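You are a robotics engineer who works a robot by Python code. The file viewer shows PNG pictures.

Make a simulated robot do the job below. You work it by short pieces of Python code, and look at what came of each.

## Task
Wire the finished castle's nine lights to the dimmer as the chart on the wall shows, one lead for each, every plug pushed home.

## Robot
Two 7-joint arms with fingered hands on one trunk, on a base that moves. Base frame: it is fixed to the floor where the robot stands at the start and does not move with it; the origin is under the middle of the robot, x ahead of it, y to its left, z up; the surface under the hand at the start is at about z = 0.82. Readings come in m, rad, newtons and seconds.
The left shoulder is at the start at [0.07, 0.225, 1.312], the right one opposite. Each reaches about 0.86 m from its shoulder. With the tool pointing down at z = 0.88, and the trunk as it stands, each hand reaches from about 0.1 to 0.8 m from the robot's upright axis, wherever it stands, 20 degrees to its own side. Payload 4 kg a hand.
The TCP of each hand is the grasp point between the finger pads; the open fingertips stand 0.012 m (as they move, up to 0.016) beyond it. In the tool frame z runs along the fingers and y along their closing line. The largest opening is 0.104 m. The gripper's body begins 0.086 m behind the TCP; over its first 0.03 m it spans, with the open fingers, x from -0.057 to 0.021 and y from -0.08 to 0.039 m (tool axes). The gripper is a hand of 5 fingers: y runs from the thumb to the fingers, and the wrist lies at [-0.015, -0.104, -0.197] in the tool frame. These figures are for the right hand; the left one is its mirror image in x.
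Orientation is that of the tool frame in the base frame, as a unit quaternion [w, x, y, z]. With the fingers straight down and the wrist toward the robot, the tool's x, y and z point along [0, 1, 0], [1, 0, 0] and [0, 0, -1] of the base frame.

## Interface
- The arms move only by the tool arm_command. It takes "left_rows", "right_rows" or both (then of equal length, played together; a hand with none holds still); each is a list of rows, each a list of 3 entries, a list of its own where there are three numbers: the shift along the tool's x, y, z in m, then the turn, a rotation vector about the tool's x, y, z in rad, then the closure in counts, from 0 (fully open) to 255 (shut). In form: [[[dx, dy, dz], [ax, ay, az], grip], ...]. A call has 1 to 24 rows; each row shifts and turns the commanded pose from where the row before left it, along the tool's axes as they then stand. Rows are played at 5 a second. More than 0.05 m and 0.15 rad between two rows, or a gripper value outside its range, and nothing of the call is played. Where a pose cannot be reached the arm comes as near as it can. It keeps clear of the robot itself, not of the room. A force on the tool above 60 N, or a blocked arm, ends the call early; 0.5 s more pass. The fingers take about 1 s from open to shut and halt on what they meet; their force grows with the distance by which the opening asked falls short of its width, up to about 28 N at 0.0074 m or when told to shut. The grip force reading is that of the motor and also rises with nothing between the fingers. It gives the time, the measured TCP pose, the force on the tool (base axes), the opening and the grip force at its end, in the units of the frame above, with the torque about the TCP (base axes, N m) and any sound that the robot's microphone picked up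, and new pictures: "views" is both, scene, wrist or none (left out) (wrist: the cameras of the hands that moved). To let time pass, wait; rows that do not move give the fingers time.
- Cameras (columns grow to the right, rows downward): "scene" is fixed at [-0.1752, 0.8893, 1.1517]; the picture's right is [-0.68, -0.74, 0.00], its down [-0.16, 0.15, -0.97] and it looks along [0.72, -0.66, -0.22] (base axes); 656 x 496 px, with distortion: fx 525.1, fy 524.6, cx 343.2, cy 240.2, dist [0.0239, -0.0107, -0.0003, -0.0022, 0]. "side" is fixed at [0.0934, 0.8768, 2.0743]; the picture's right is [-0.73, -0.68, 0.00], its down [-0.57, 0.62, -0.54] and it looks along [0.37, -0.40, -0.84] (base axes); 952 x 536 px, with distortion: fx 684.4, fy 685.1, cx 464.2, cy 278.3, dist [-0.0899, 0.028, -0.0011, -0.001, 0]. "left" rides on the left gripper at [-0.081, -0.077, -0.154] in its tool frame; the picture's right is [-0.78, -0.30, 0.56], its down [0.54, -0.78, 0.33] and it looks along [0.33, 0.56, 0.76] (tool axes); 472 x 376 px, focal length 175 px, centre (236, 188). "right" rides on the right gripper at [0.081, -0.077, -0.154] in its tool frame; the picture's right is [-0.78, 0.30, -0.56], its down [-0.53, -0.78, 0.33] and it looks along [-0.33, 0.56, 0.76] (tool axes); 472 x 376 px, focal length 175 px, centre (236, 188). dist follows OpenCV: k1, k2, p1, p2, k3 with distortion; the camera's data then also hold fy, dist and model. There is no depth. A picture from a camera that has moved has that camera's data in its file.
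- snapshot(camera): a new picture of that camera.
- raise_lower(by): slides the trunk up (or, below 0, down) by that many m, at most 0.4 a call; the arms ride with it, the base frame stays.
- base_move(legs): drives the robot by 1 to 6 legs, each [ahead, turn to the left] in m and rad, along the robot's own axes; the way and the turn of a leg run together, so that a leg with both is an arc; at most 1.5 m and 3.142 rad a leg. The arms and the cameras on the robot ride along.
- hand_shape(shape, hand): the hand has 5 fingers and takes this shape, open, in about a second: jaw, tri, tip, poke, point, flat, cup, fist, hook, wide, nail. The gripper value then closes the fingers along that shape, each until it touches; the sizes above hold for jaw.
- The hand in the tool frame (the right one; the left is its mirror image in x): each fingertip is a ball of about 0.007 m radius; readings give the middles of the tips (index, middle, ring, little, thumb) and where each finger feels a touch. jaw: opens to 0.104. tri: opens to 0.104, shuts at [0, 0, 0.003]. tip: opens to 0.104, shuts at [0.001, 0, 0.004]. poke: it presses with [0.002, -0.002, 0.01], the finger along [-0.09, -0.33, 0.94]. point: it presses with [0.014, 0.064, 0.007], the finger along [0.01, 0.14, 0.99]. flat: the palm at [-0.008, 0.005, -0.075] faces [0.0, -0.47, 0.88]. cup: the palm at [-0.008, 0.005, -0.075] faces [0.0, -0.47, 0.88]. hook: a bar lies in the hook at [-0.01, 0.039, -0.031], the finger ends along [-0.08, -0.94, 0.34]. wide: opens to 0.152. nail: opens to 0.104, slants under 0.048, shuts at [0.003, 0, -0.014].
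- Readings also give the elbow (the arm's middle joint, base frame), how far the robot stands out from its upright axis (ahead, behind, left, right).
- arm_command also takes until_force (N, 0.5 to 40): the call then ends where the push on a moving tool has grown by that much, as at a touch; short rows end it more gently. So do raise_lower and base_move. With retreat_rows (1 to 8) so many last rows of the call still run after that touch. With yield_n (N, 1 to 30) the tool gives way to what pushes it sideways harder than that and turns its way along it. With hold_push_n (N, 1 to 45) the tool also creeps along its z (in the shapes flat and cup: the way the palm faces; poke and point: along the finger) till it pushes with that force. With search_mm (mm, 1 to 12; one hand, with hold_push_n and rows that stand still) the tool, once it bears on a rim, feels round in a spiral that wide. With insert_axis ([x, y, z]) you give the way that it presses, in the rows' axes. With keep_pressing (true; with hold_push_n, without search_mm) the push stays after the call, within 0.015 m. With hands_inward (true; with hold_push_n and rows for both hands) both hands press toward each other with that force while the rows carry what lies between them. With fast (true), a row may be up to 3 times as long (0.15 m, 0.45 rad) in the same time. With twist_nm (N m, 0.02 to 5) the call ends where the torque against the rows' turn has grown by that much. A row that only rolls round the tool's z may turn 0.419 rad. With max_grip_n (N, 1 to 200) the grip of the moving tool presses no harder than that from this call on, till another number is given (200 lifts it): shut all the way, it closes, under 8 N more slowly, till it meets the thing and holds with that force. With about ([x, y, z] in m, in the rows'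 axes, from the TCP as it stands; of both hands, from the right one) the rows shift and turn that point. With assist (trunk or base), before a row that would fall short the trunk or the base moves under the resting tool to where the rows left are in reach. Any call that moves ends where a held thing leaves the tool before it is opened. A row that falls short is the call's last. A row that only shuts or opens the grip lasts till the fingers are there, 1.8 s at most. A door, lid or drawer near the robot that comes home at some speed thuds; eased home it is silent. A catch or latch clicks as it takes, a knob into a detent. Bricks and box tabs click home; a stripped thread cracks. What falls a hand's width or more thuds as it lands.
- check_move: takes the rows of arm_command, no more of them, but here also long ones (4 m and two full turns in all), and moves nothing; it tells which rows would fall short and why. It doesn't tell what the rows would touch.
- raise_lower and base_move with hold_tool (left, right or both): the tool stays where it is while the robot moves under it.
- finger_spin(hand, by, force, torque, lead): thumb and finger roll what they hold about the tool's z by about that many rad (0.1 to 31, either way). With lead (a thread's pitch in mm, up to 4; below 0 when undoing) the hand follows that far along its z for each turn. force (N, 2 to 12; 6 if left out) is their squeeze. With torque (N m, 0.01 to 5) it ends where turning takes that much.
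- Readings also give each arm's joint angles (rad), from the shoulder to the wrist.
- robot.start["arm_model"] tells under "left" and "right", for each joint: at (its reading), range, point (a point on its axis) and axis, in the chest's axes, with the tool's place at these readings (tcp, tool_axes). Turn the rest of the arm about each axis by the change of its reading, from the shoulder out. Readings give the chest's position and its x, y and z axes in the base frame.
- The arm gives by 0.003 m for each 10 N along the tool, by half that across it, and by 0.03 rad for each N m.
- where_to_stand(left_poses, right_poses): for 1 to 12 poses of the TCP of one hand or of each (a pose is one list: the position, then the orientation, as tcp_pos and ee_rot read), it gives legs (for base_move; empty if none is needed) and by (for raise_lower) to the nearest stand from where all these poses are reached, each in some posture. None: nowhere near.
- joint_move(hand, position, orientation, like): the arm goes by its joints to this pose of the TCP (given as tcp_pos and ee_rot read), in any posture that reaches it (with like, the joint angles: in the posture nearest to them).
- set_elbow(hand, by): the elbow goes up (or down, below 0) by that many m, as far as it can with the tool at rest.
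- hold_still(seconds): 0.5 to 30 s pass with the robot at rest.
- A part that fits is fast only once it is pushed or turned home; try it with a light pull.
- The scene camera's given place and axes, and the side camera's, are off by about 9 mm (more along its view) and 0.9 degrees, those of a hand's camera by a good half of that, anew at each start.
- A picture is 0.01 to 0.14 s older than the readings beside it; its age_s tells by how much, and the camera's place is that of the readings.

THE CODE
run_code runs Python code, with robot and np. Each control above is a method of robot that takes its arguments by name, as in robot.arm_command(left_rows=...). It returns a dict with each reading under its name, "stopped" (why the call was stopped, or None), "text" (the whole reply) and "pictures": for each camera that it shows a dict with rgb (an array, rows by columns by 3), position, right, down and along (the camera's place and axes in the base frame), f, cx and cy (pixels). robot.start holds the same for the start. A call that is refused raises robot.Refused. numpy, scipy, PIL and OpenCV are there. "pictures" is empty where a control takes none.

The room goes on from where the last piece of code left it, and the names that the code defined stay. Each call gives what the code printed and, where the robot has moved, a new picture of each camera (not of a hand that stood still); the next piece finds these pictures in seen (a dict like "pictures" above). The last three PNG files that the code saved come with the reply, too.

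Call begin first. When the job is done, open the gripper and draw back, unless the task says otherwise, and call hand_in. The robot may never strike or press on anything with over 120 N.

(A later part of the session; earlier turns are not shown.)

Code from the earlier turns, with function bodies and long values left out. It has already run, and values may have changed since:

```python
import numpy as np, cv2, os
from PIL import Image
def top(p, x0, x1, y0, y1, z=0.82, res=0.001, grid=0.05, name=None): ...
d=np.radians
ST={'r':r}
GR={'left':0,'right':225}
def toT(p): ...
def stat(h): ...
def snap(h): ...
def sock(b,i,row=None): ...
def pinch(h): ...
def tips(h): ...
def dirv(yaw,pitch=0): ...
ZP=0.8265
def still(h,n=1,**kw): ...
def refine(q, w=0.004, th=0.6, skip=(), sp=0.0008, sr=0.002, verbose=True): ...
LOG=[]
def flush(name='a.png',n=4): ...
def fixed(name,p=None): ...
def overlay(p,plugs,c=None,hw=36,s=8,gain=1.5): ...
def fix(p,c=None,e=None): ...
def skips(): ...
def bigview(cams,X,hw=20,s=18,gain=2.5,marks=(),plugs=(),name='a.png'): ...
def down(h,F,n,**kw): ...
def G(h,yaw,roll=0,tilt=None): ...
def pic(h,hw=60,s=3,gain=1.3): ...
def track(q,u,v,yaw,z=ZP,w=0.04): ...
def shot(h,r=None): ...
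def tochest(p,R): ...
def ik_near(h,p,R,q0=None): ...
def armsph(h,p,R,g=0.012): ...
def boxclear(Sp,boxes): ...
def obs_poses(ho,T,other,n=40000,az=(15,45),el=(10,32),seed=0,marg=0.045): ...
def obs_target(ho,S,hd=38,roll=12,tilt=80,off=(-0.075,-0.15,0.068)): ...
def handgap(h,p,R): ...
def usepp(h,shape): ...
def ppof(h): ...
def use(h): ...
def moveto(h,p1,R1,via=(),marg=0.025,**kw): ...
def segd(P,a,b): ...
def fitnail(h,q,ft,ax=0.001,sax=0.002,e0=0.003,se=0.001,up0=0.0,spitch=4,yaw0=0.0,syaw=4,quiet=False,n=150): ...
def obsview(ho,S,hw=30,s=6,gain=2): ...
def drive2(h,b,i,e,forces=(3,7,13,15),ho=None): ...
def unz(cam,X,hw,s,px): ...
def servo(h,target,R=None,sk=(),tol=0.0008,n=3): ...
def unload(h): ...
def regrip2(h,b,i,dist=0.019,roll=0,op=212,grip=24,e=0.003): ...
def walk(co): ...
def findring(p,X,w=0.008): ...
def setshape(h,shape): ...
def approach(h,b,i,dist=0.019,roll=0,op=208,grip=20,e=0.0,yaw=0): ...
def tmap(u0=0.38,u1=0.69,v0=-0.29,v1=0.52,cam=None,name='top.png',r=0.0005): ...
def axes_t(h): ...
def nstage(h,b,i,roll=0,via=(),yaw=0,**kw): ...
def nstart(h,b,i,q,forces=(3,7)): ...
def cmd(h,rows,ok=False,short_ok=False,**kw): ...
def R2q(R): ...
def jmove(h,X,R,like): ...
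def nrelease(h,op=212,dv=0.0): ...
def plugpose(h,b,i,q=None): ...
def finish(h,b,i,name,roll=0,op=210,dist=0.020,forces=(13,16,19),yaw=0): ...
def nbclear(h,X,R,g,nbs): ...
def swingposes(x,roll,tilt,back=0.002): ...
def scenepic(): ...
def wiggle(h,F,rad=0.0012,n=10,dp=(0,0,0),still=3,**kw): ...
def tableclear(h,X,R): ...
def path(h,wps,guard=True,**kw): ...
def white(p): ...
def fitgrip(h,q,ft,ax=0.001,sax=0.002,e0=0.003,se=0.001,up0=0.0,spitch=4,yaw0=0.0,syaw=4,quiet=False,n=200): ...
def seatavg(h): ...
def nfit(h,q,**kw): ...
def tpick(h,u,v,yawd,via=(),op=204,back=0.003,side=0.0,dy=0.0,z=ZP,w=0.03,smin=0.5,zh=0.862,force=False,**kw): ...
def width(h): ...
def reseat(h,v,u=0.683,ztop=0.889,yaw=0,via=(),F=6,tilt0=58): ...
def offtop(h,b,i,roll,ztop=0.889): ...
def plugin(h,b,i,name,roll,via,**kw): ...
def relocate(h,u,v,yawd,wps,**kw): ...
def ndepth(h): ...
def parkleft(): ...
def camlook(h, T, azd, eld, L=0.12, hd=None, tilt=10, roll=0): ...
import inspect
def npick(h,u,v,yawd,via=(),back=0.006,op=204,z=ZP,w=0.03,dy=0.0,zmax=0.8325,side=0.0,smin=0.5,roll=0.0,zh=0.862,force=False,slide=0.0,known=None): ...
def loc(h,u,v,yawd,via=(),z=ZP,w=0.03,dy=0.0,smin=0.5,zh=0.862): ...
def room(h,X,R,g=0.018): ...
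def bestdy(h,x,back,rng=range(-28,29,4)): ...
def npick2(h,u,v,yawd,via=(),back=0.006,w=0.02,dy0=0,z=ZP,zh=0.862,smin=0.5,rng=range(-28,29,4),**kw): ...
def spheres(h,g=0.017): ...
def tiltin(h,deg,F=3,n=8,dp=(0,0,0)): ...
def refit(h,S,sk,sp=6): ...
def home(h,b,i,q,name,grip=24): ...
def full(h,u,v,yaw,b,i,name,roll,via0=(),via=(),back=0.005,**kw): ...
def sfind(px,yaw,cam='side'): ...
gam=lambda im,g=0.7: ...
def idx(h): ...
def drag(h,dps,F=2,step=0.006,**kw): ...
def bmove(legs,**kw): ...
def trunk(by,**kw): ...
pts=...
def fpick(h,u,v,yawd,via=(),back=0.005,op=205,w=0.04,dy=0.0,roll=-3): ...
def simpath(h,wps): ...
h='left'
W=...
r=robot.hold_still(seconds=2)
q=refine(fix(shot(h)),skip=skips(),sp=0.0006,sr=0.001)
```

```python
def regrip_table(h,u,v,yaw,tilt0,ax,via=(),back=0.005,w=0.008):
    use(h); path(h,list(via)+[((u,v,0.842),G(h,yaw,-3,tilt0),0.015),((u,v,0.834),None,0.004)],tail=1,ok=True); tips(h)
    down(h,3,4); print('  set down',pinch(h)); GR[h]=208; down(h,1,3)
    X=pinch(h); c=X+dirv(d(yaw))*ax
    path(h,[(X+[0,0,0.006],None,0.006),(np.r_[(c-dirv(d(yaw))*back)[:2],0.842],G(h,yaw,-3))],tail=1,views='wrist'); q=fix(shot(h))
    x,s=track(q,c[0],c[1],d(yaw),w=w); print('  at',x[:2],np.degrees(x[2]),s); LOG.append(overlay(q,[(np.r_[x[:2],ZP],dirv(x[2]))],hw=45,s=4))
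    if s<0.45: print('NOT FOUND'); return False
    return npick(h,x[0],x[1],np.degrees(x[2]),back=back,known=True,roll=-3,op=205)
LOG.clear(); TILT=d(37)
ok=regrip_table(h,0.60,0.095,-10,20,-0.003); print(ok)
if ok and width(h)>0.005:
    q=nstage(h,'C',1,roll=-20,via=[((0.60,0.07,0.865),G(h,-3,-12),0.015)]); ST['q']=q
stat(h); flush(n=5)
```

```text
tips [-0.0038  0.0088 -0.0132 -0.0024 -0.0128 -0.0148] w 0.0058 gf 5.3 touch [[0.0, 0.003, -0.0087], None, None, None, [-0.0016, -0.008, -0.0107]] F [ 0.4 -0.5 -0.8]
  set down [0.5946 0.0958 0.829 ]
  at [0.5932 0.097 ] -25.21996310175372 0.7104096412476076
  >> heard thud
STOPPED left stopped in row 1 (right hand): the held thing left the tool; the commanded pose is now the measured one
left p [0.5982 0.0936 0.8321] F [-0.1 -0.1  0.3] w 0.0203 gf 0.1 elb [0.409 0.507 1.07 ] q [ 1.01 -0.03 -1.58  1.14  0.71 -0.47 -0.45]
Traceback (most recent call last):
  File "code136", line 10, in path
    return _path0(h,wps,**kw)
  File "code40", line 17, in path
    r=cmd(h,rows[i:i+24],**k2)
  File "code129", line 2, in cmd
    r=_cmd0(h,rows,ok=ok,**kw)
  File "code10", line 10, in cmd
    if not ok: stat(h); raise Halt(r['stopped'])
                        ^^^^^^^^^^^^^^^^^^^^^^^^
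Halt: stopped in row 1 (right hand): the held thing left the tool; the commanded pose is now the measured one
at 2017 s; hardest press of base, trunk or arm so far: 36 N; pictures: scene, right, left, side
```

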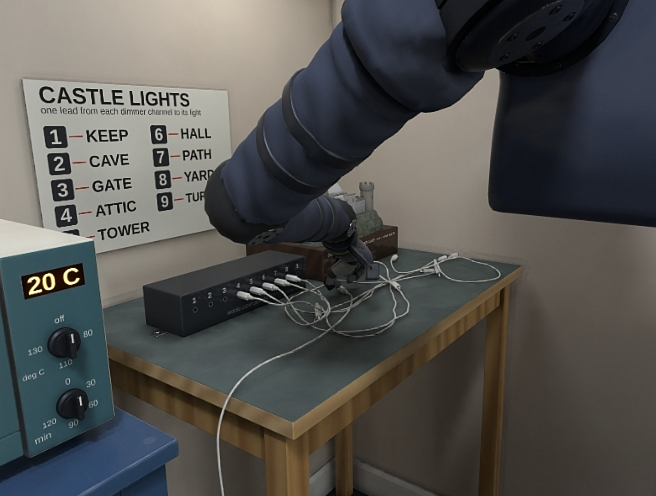

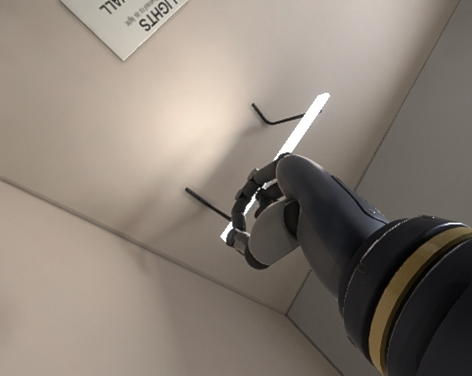

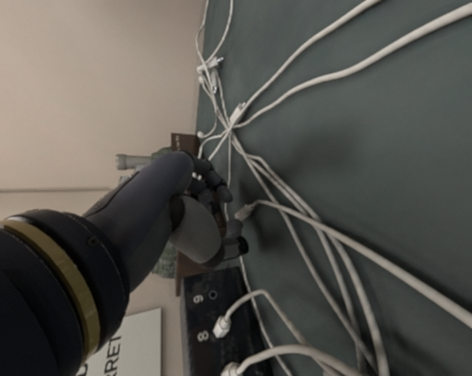

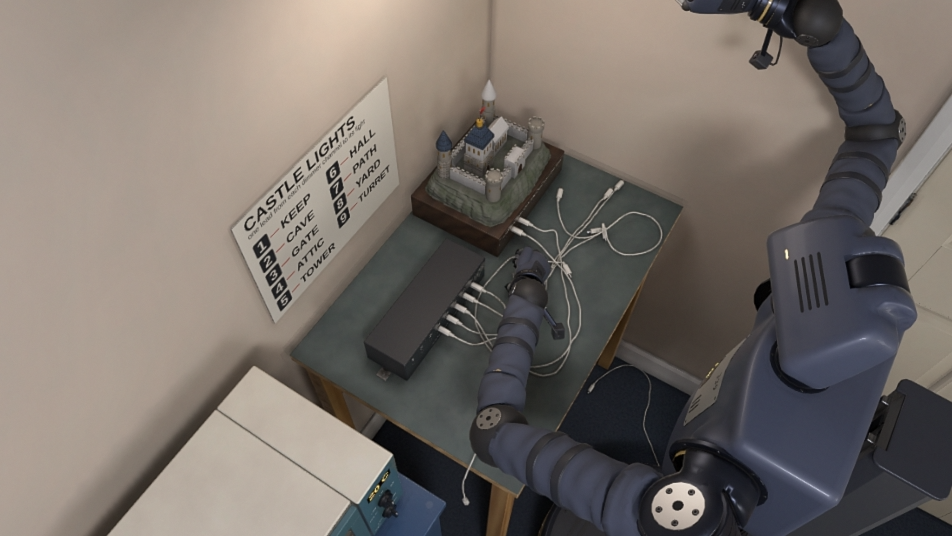

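```python
LOG.clear(); h='left'; use(h)
q=fix(shot(h)) if h in ST['r']['pictures'] else fix(snap(h))
x,s=track(q,0.590,0.099,d(-25),w=0.012); print('  at',x[:2],np.degrees(x[2]),s); LOG.append(overlay(q,[(np.r_[x[:2],ZP],dirv(x[2]))],hw=45,s=4))
if s>0.45:
    ok=npick(h,x[0],x[1],np.degrees(x[2]),back=0.006,known=True,roll=-3,op=203,dy=8); print(ok)
    if ok and width(h)>0.005:
        q=nstage(h,'C',1,roll=-20,via=[((0.60,0.07,0.865),G(h,-3,-12),0.015)]); ST['q']=q
stat(h); flush(n=5)
```

```text
at [0.5959 0.0949] -25.112837588727714 0.7429819540340653
STOPPED left stopped in row 6 (left hand): the force on the tool changed by as much as was asked; the commanded pose now lies on the row's line, as far along as the tool got
  touch [0.5918 0.0979 0.83  ]
  tips [-0.0029  0.018  -0.0124 -0.0018 -0.0193 -0.016 ] w 0.0214 gf 0.0 touch [None, None, None, None, [-0.0084, -0.0168, -0.008]] F [-0.2 -0.9  2.8]
  tips [-0.0025  0.0103 -0.0138 -0.0034 -0.0133 -0.0163] w 0.0077 gf 4.5 touch [[-0.003, 0.0051, -0.0089], None, None, None, [-0.0039, -0.0077, -0.0117]] F [0.1 0.6 3. ]
  z 0.8283 depth 0.004749999999999999
  tips [-0.0031  0.0085 -0.0129 -0.003  -0.0121 -0.0147] w 0.0061 gf 5.2 touch [[-0.0006, 0.0037, -0.0086], None, None, None, [-0.0016, -0.0079, -0.0118]] F [ 0.6 -0.   0.6]
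True
  tips [-0.0031  0.0085 -0.0129 -0.0021 -0.0131 -0.0148] w 0.0057 gf 5.7 touch [[-0.0018, 0.0041, -0.0092], None, None, None, [-0.0022, -0.0083, -0.0112]] F [0.2 0.5 0.9]
rings [('D', 9)] shift mm [ 0.1 -0.5  0.7] res 0.04
  nailfit: ax 3.1 e 2.5 yaw 2.4 noseup 3.7 score 24.9
t 2033.4 tip-sock [-12.7   0.6   1.2]
rings [('D', 9)] shift mm [ 0.1 -0.7  0.2] res 0.03
  nailfit: ax 3.2 e 2.5 yaw 2.2 noseup 4.1 score 25.4
t 2035.4 tip-sock [-4.8  0.8  0.4] axis [1.    0.008 0.007]
  tips [-0.0031  0.0085 -0.0129 -0.0021 -0.0131 -0.0148] w 0.0057 gf 4.9 touch [[-0.0006, 0.0042, -0.0094], None, None, None, [-0.0019, -0.0076, -0.011]] F [-0.3 -0.  -0.1]
left p [0.6418 0.0338 0.854 ] F [-0.3 -0.  -0.1] w 0.0057 gf 4.9 elb [0.399 0.445 1.075] q [ 1.02 -0.22 -1.56  0.79  0.61 -0.19 -0.08]
at 2036 s; hardest press of base, trunk or arm so far: 36 N; pictures: scene, left, side, a.png
```

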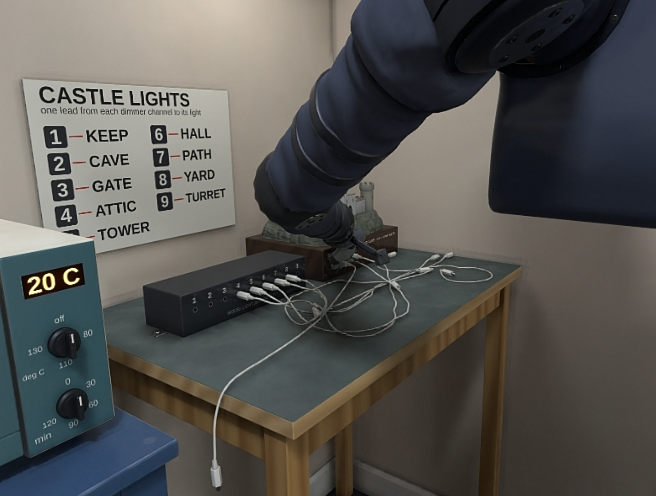

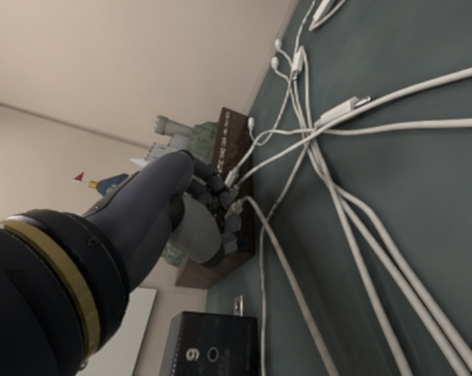

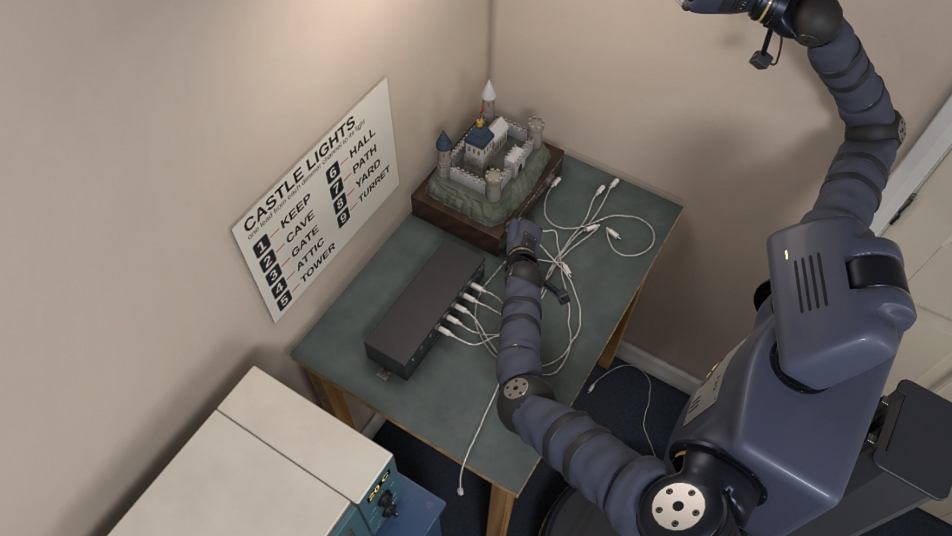

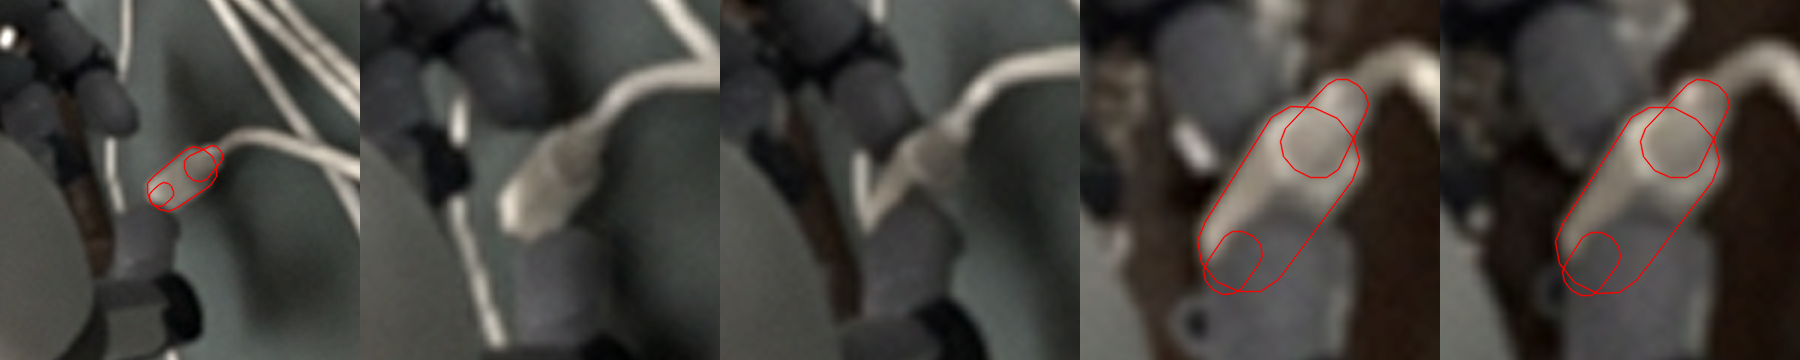

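```python
LOG.clear()
sn,q=home(h,'C',1,q,'F3'); print(sn); ST['q']=q
if sn: nrelease(h); plugpose(h,'C',1)
stat(h); flush(n=5)
```

```text
pre [-1.1 -0.  -0.4]
  tips [-0.004   0.0096 -0.0136 -0.0025 -0.0124 -0.0154] w 0.0061 gf 5.1 touch [[-0.0001, 0.0041, -0.0081], None, None, None, [-0.0021, -0.0078, -0.0109]] F [-2.  -0.9  0.1]
  mean F [-1.3787 -0.2844  0.13  ]
t 2044.2 F 3 rigid [ 4.1 -0.   0.1] pinch [-20.5  -0.8   2.8]
C 1 front face -8.2 mm yaw -0.9 pitch 2.0 score 0.67
  tips [-0.0043  0.0089 -0.0143 -0.0028 -0.0135 -0.0146] w 0.0062 gf 12.4 touch [[0.0001, 0.0031, -0.0078], None, None, None, [-0.0013, -0.0082, -0.0086]] F [-5.   0.4  0. ]
  mean F [-4.9992 -0.2593 -0.03  ]
t 2047.5 F 5 rigid [ 6.8 -1.3  0.6] pinch [-17.8  -2.    3.3]
C 1 front face -7.6 mm yaw -0.1 pitch 0.4 score 0.66
  tips [-0.0037  0.009  -0.0128 -0.0034 -0.0131 -0.0156] w 0.0053 gf 24.2 touch [[0.0002, 0.0034, -0.0077], None, None, None, [-0.0008, -0.0078, -0.0082]] F [-10.2   1.4   0.6]
  mean F [-9.2898  1.5751  0.96  ]
t 2050.3 F 10 rigid [ 8.2 -1.6  0.9] pinch [-16.3  -2.3   3.6]
C 1 front face -6.4 mm yaw 0.4 pitch -0.5 score 0.66
  >> heard snap
  tips [-0.0037  0.009  -0.0128 -0.0054 -0.0138 -0.0149] w 0.005 gf 23.6 touch [[0.0004, 0.0034, -0.0082], [0.0156, 0.0228, -0.0239], None, None, [-0.0021, -0.008, -0.008]] F [-17.1   6.2   1.8]
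  mean F [-14.2551   3.9773   1.3   ]
t 2053.4 F 16 rigid [14.2 -0.7  1.8] pinch [-10.4  -1.3   4.5]
C 1 front face -1.7 mm yaw 0.5 pitch -0.7 score 0.65
True
  tips [-0.0029  0.0171 -0.0124 -0.0029 -0.0171 -0.0151] w 0.0175 gf 0.1 touch None F [-0.1  0.8 -0.7]
C 1 front face -0.1 mm yaw 0.9 pitch -1.1 score 0.91
left p [0.631  0.0324 0.8962] F [-0.6  0.2 -0.5] w 0.0175 gf 0.0 elb [0.408 0.469 1.079] q [ 1.03 -0.15 -1.47  1.    0.52 -0.35 -0.04]
at 2060 s; hardest press of base, trunk or arm so far: 36 N; pictures: scene, left, side, a.png
```

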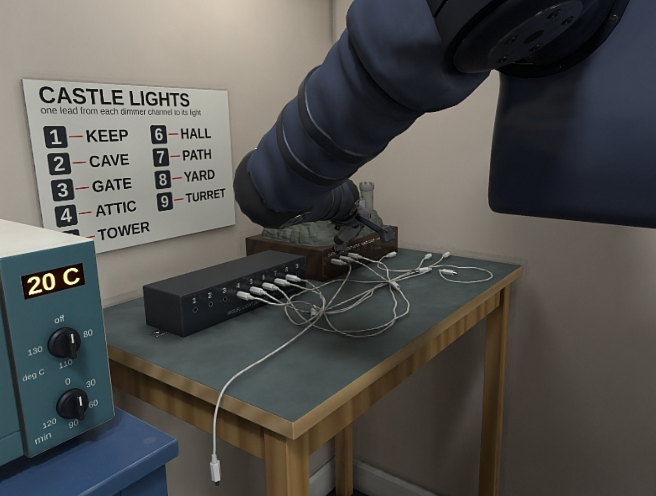

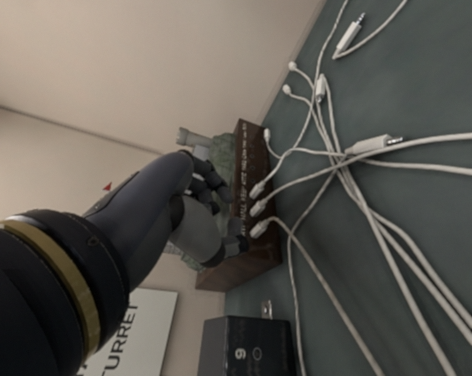

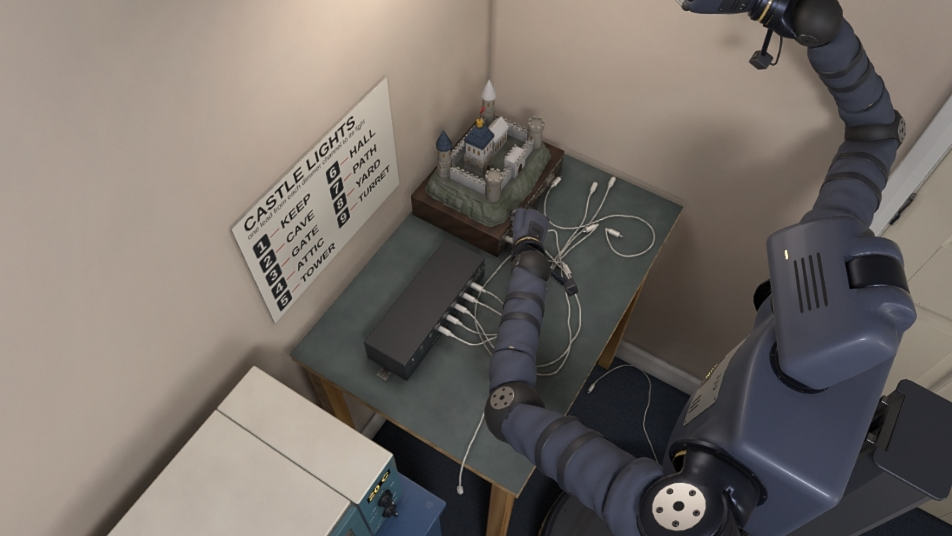

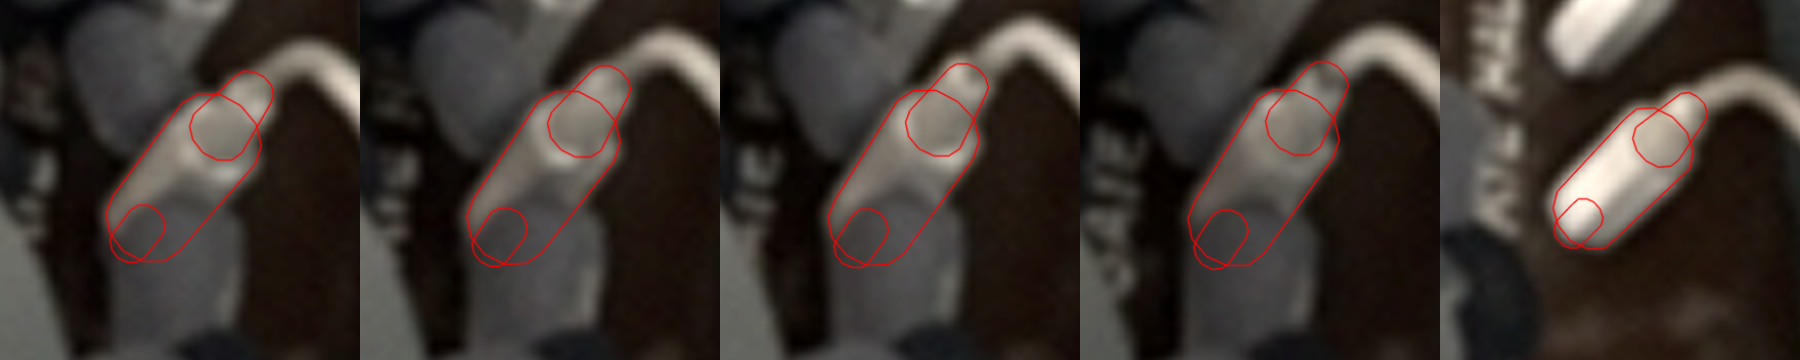

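```python
LOG.clear(); q=refine(fix(shot('left')),skip=skips(),sp=0.0006,sr=0.001)
for i in (1,2,3): plugpose('left','C',i,q)
flush()
h='left'; GR[h]=205; path(h,[((0.55,0.15,0.96),G(h,0,0,35)),((0.50,0.45,0.98),G(h,10,0,32))],tail=0)
h='right'; GR[h]=205; simpath(h,[((0.50,-0.10,1.3),G(h,-35,0,70)),((0.48,-0.09,1.1),G(h,-60,0,45)),((0.47,-0.11,0.95),G(h,-90,0,32))])
path(h,[((0.50,-0.10,1.3),G(h,-35,0,70),0.045),((0.48,-0.09,1.1),G(h,-60,0,45),0.045),((0.47,-0.11,0.96),G(h,-90,0,32),0.04)],tail=1,views='wrist'); stat(h)
q=fix(shot(h)); top(q,0.35,0.68,-0.29,0.1,z=0.825,res=0.0005,grid=0.05,name='b.png'); tmap(0.35,0.69,r=0.0005)
```

```text
rings [('D', 9)] shift mm [0.2 0.7 0.6] res 0.05
C 1 front face -0.1 mm yaw 0.9 pitch -1.1 score 0.91
C 2 front face -0.3 mm yaw 0.4 pitch -0.2 score 0.90
C 3 front face 0.1 mm yaw 0.5 pitch -0.9 score 0.88
right [-0.67  1.42  1.27  2.28  1.24 -0.96 -0.77] 0.0 elb [ 0.08 -0.23  1.22]
right [-0.9   1.47  0.92  2.42  0.69 -1.1   0.1 ] 0.0001 elb [ 0.08 -0.23  1.22]
right [-1.1   1.82  0.54  2.24  0.37 -1.17  1.11] 0.0001 elb [ 0.18 -0.22  1.27]
right p [ 0.4675 -0.1225  0.9486] F [-0.3  0.2 -0.2] w 0.0198 gf 0.1 elb [ 0.18  -0.22   1.285] q [-0.9   1.84  0.36  2.26  0.4  -1.16  1.13]
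at 2075 s; hardest press of base, trunk or arm so far: 36 N; pictures: scene, right, left, side, a.png, b.png, top.png
```

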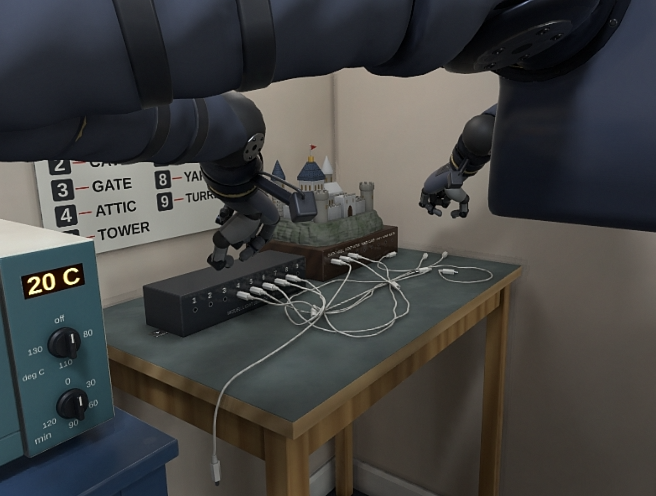

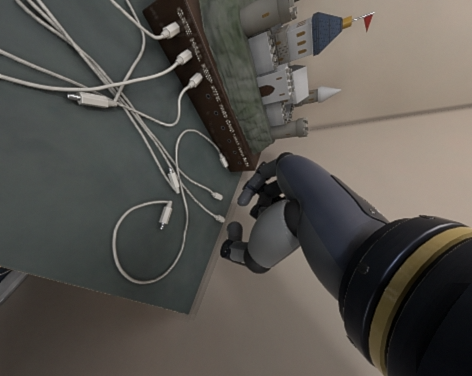

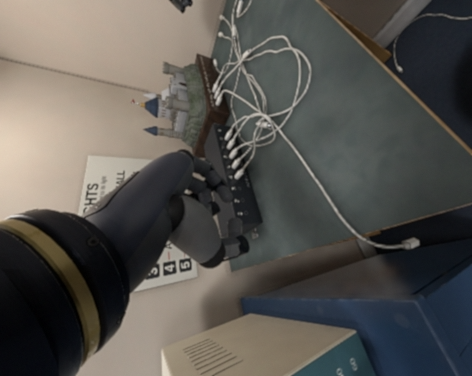

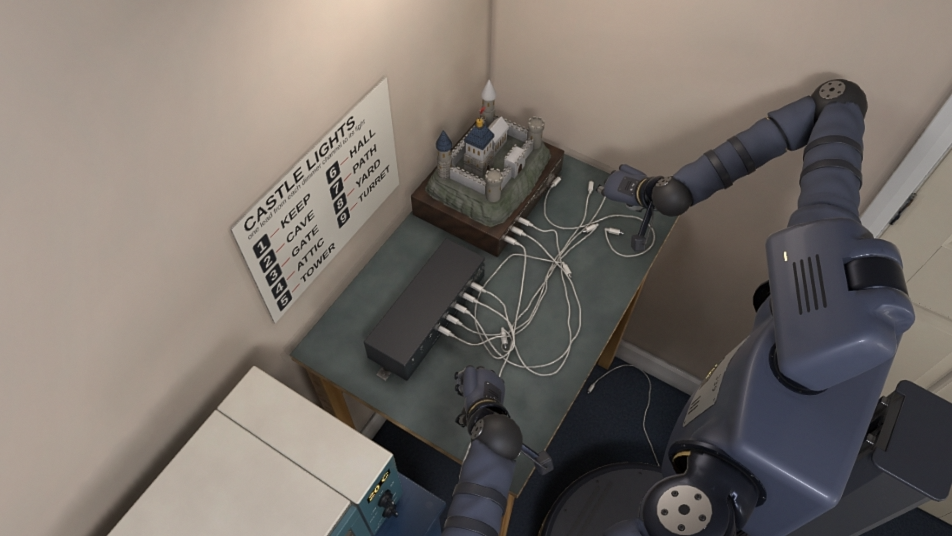

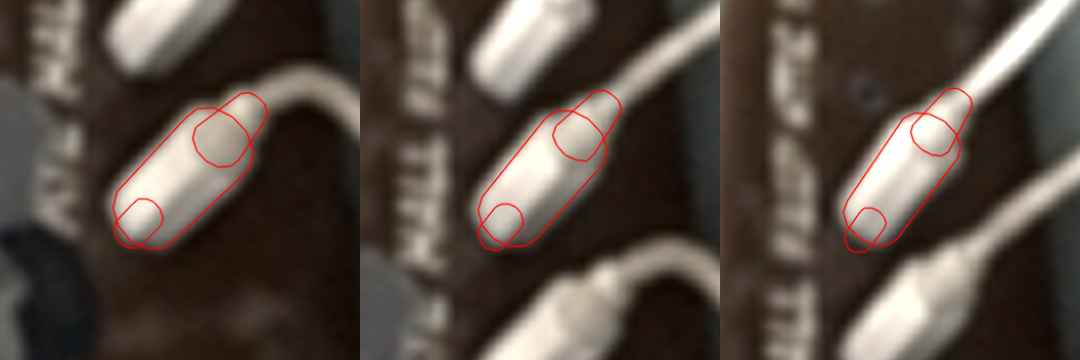

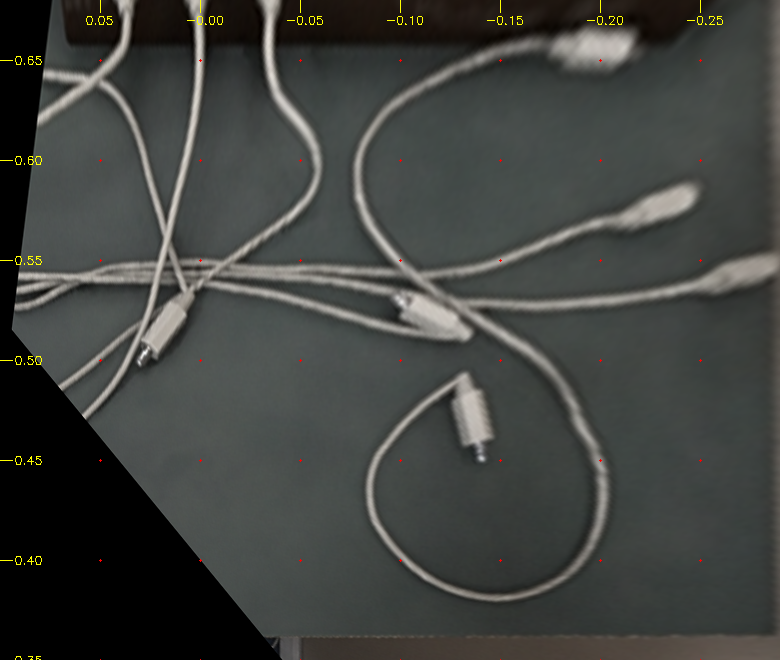

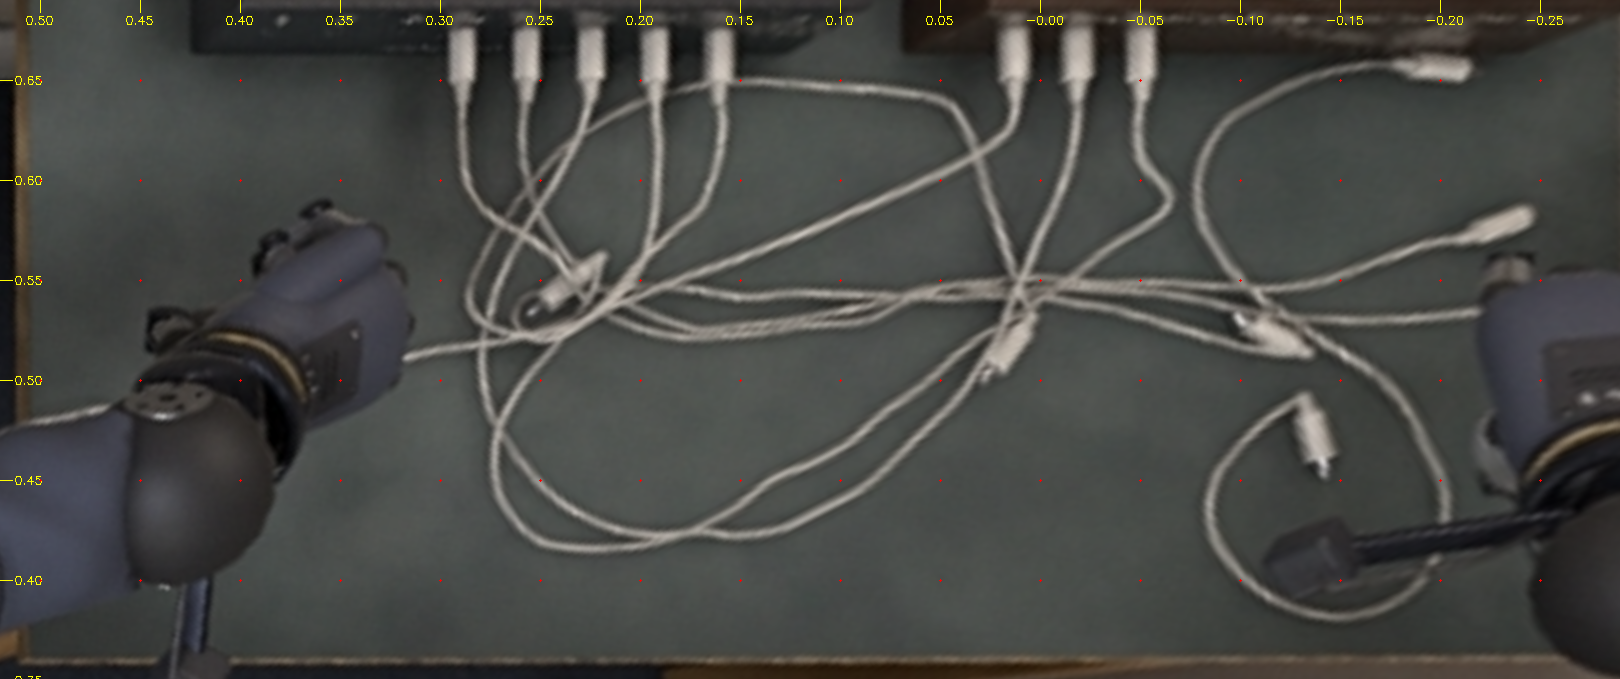

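```python
h='right'; use(h); TILT=d(36); GR[h]=188; LOG.clear()
path(h,[((0.53,0.0,0.95),G(h,-75,0,34),0.04),((0.5835,0.09,0.885),G(h,-68,-3,34),0.03)],tail=1,views='both'); q=fix(shot(h))
sd=fixed('side',toT(robot.snapshot(camera='side')['pictures']['side']))
pts=[np.array([0.5735-0.4*(v-0.115),v,0.85-0.1*(v-0.06)]) for v in (0.06,0.09,0.12,0.15)]
bigview([q],pts[1],hw=60,s=6,gain=1.3,marks=pts+[p-[0,0,0.012] for p in pts],name='a.png'); stat(h)
```

```text
!! right hand out of reach, approached as far as the arm can: row 6 (row 6: joint 1, 2 at its end (1 is at the shoulder); short by 0.006 m and 0.0 rad)
right p [0.5554 0.0219 0.9152] F [-0.5 -0.5 -0.3] w 0.0263 gf 0.0 elb [ 0.364 -0.088  1.337] q [-1.17  2.55  0.44  2.1   0.38 -1.06  1.57]
Traceback (most recent call last):
  File "code203", line 2, in <module>
    path(h,[((0.53,0.0,0.95),G(h,-75,0,34),0.04),((0.5835,0.09,0.885),G(h,-68,-3,34),0.03)],tail=1,views='both'); q=fix(shot(h))
    ~~~~^^^^^^^^^^^^^^^^^^^^^^^^^^^^^^^^^^^^^^^^^^^^^^^^^^^^^^^^^^^^^^^^^^^^^^^^^^^^^^^^^^^^^^^^^^^^^^^^^^^^^^^^
  File "code136", line 10, in path
    return _path0(h,wps,**kw)
  File "code40", line 17, in path
    r=cmd(h,rows[i:i+24],**k2)
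  File "code129", line 6, in cmd
    if not short_ok: stat(h); raise Halt('fell short')
                              ^^^^^^^^^^^^^^^^^^^^^^^^
Halt: fell short
at 2082 s; hardest press of base, trunk or arm so far: 36 N; pictures: scene, right, side
```

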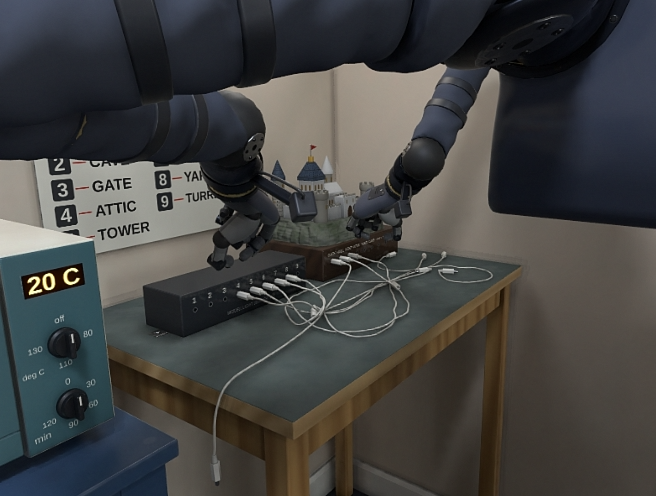

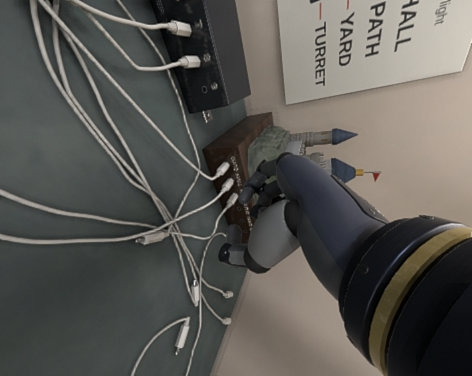

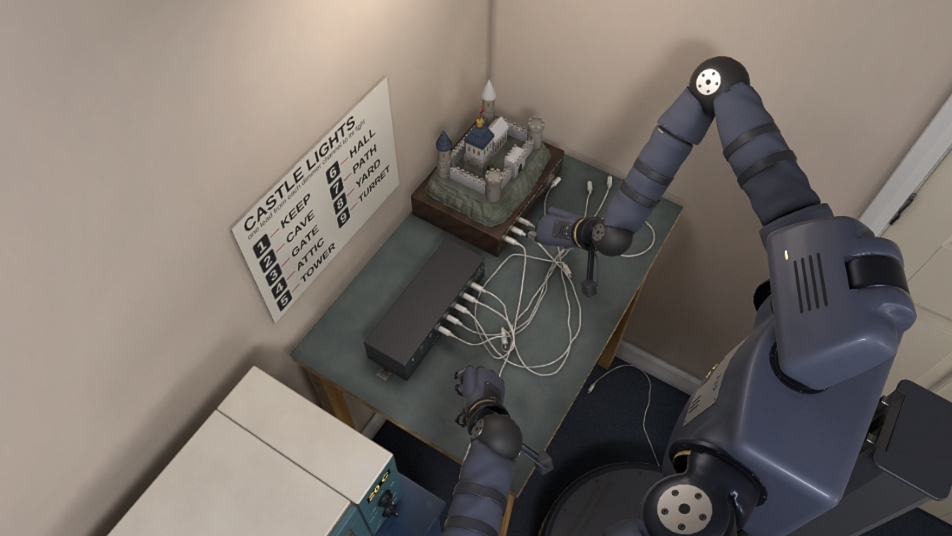

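```python
r=robot.set_elbow(hand='right',by=-0.28); ST['r']=r; print(r['stopped']); stat(h)
path(h,[((0.5835,0.09,0.885),G(h,-68,-3,34),0.03)],tail=1,views='wrist'); q=fix(shot(h))
pts=[np.array([0.5735-0.4*(v-0.115),v,0.85-0.1*(v-0.06)]) for v in (0.06,0.09,0.12,0.15)]
bigview([q],pts[1],hw=60,s=6,gain=1.3,marks=pts+[p-[0,0,0.012] for p in pts],name='a.png'); stat(h)
```

```text
None
right p [0.5558 0.0223 0.9153] F [ 0.4 -0.3  0.2] w 0.0263 gf 0.1 elb [ 0.362 -0.087  1.335] q [-1.17  2.55  0.44  2.1   0.38 -1.06  1.57]
  !! right hand out of reach, approached as far as the arm can: row 1 (row 1: joint 1, 2 at its end (1 is at the shoulder); short by 0.027 m and 0.035 rad)
right p [0.5554 0.0226 0.9153] F [0.7 0.1 0.5] w 0.0263 gf 0.0 elb [ 0.362 -0.087  1.335] q [-1.17  2.55  0.44  2.1   0.37 -1.06  1.56]
Traceback (most recent call last):
  File "code204", line 2, in <module>
    path(h,[((0.5835,0.09,0.885),G(h,-68,-3,34),0.03)],tail=1,views='wrist'); q=fix(shot(h))
    ~~~~^^^^^^^^^^^^^^^^^^^^^^^^^^^^^^^^^^^^^^^^^^^^^^^^^^^^^^^^^^^^^^^^^^^^
  File "code136", line 10, in path
    return _path0(h,wps,**kw)
  File "code40", line 17, in path
    r=cmd(h,rows[i:i+24],**k2)
  File "code129", line 6, in cmd
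    if not short_ok: stat(h); raise Halt('fell short')
                              ^^^^^^^^^^^^^^^^^^^^^^^^
Halt: fell short
at 2089 s; hardest press of base, trunk or arm so far: 36 N; pictures: scene, side
```

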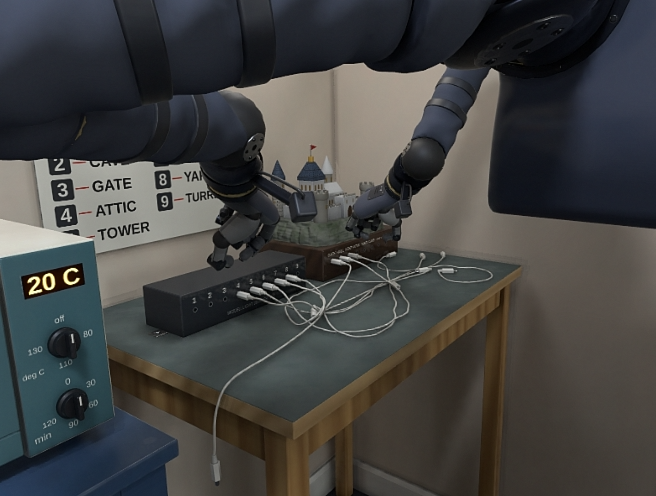

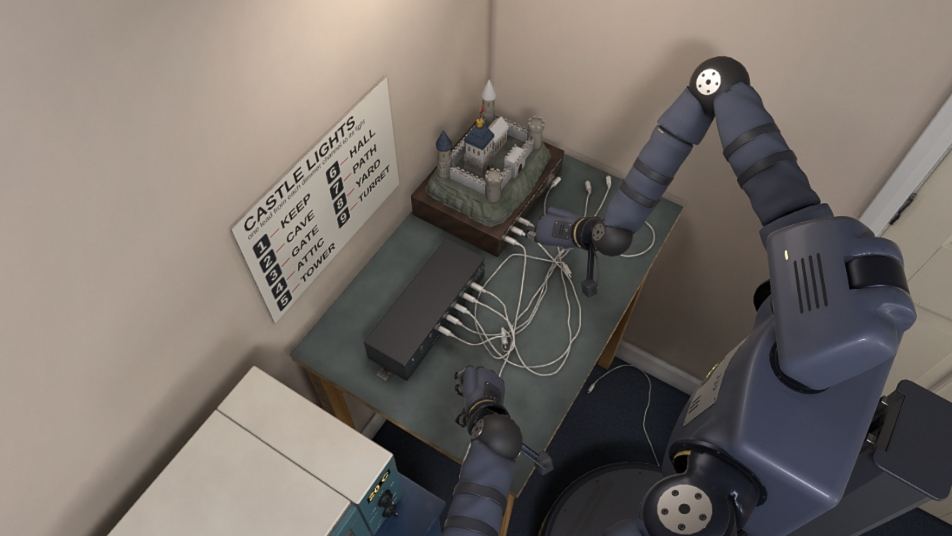

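```python
path(h,[((0.50,-0.06,0.97),G(h,-75,0,34),0.03),((0.47,-0.12,1.02),G(h,-70,0,40),0.03)],tail=0,short_ok=True); stat(h)
r=robot.set_elbow(hand='right',by=-0.28); ST['r']=r; print(r['stopped']); stat(h)
if ST['r'][h+'_joint angles'][1]<1.2:
    path(h,[((0.53,0.0,0.95),G(h,-70,0,34),0.04),((0.5835,0.09,0.885),G(h,-68,-3,34),0.03)],tail=1,views='wrist'); q=fix(shot(h))
    pts=[np.array([0.5735-0.4*(v-0.115),v,0.85-0.1*(v-0.06)]) for v in (0.06,0.09,0.12,0.15)]
    bigview([q],pts[1],hw=60,s=6,gain=1.3,marks=pts+[p-[0,0,0.012] for p in pts],name='a.png'); stat(h)
```

```text
right p [ 0.4739 -0.128   1.0092] F [ 0.1  0.3 -0.6] w 0.0263 gf 0.1 elb [ 0.167 -0.187  1.394] q [-0.34  2.12 -0.26  2.35  0.2  -0.82  1.18]
None
right p [ 0.4757 -0.129   1.0088] F [-0.4 -0.6  0.9] w 0.0263 gf 0.0 elb [ 0.094 -0.23   1.242] q [ 1.03  1.64 -1.33  2.35  0.45 -1.01  0.48]
at 2100 s; hardest press of base, trunk or arm so far: 36 N; pictures: scene, right, side
```

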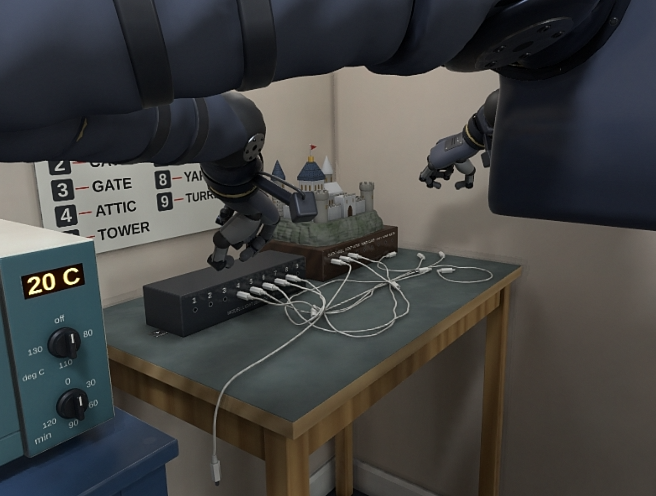

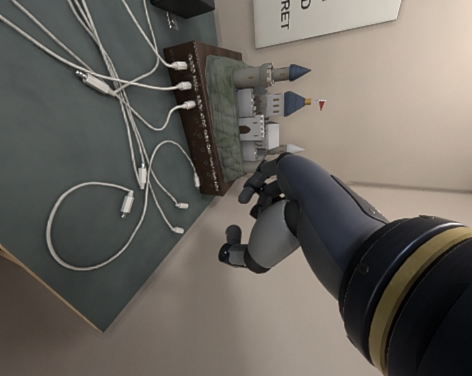

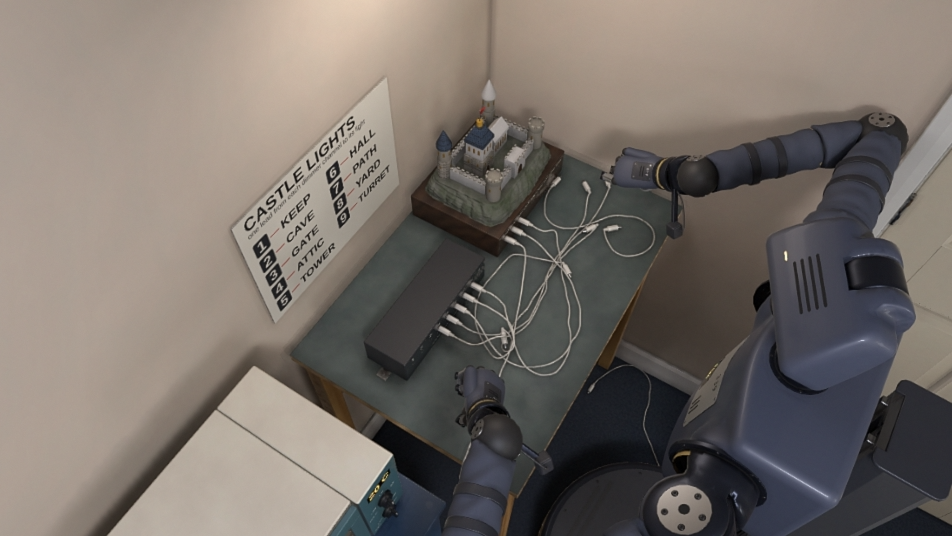

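```python
r=robot.set_elbow(hand='right',by=-0.12); ST['r']=r; stat(h)
path(h,[((0.53,0.0,0.95),G(h,-70,0,34),0.04),((0.5835,0.09,0.885),G(h,-68,-3,34),0.03)],tail=1,views='wrist'); q=fix(shot(h))
pts=[np.array([0.5735-0.4*(v-0.115),v,0.85-0.1*(v-0.06)]) for v in (0.06,0.09,0.12,0.15)]
bigview([q],pts[1],hw=60,s=6,gain=1.3,marks=pts+[p-[0,0,0.012] for p in pts],name='a.png'); stat(h)
```

```text
right p [ 0.4739 -0.1298  1.0094] F [-0.7  0.4  0.6] w 0.0263 gf 0.1 elb [ 0.08  -0.227  1.21 ] q [ 2.29  1.69 -2.53  2.35  0.47 -1.06  0.36]
right p [0.5872 0.0826 0.8794] F [-0.7 -0.4  0.5] w 0.0263 gf 0.1 elb [ 0.348 -0.122  1.201] q [ 1.47  0.74 -2.1   1.96  0.26 -1.22  1.15]
at 2111 s; hardest press of base, trunk or arm so far: 36 N; pictures: scene, right, side, a.png
```

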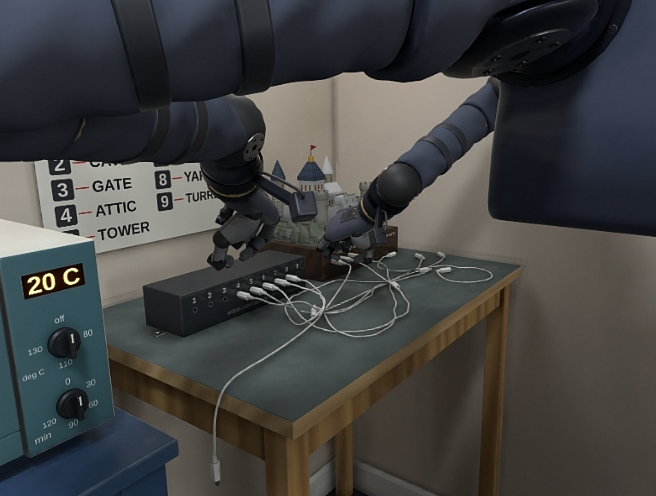

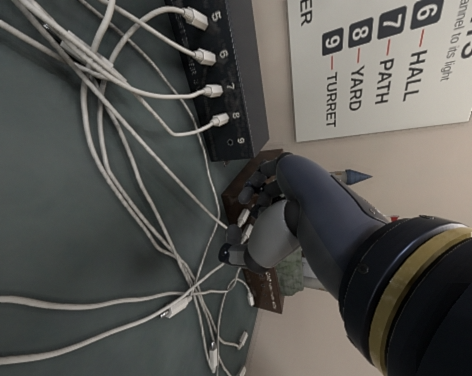

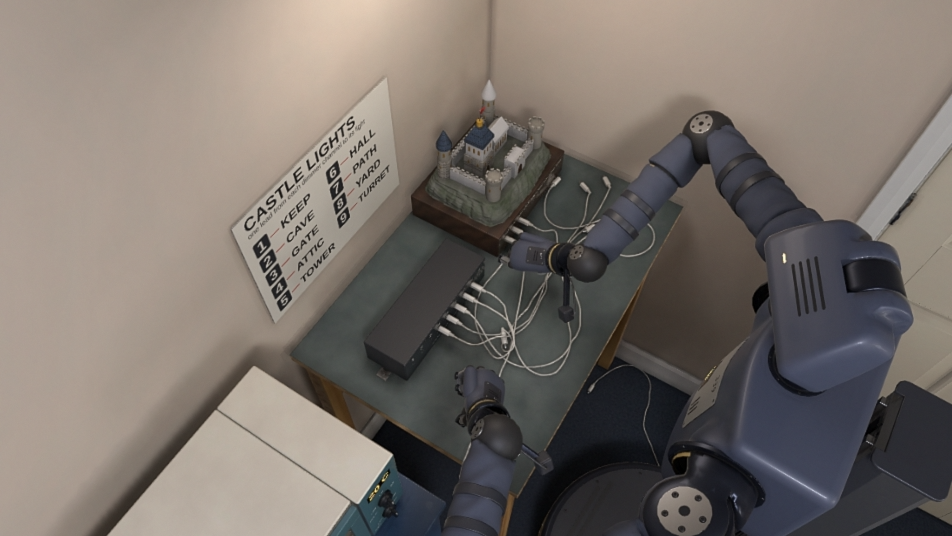

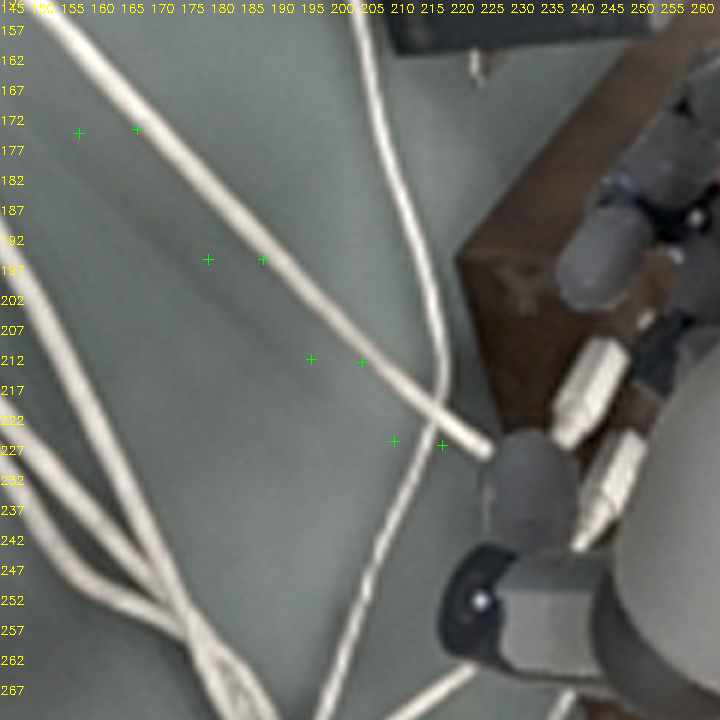

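```python
LOG.clear(); R=G(h,-68,-3,34); X=np.array([0.582,0.097,0.832]); print(room(h,X,R,0.021))
path(h,[(X,R,0.012)],tail=1,ok=True); GR[h]=255; still(h,4,max_grip_n=5,ok=True,views='wrist'); tips(h); pic(h,60,3)
path(h,[((0.575,0.097,0.88),None,0.012)],tail=1,views='wrist',ok=True); pic(h,60,3); tips(h)
path(h,[((0.53,0.085,1.04),G(h,-60,-3,34),0.02)],tail=2,views='both',ok=True); pic(h,60,3); tips(h); flush()
```

```text
0.0338
  tips [ 0.004   0.0046 -0.0128  0.0022 -0.0055 -0.0141] w 0.0 gf 4.3 touch None F [-0.5 -0.1 -0.6]
  tips [ 0.004   0.0046 -0.0128  0.0022 -0.0055 -0.0141] w 0.0 gf 4.8 touch None F [-0.2 -1.3 -1. ]
  tips [ 0.004   0.0046 -0.0128  0.0022 -0.0055 -0.0141] w 0.0 gf 4.7 touch None F [-0.1 -0.5 -0.9]
at 2126 s; hardest press of base, trunk or arm so far: 36 N; pictures: scene, right, side, a.png
```

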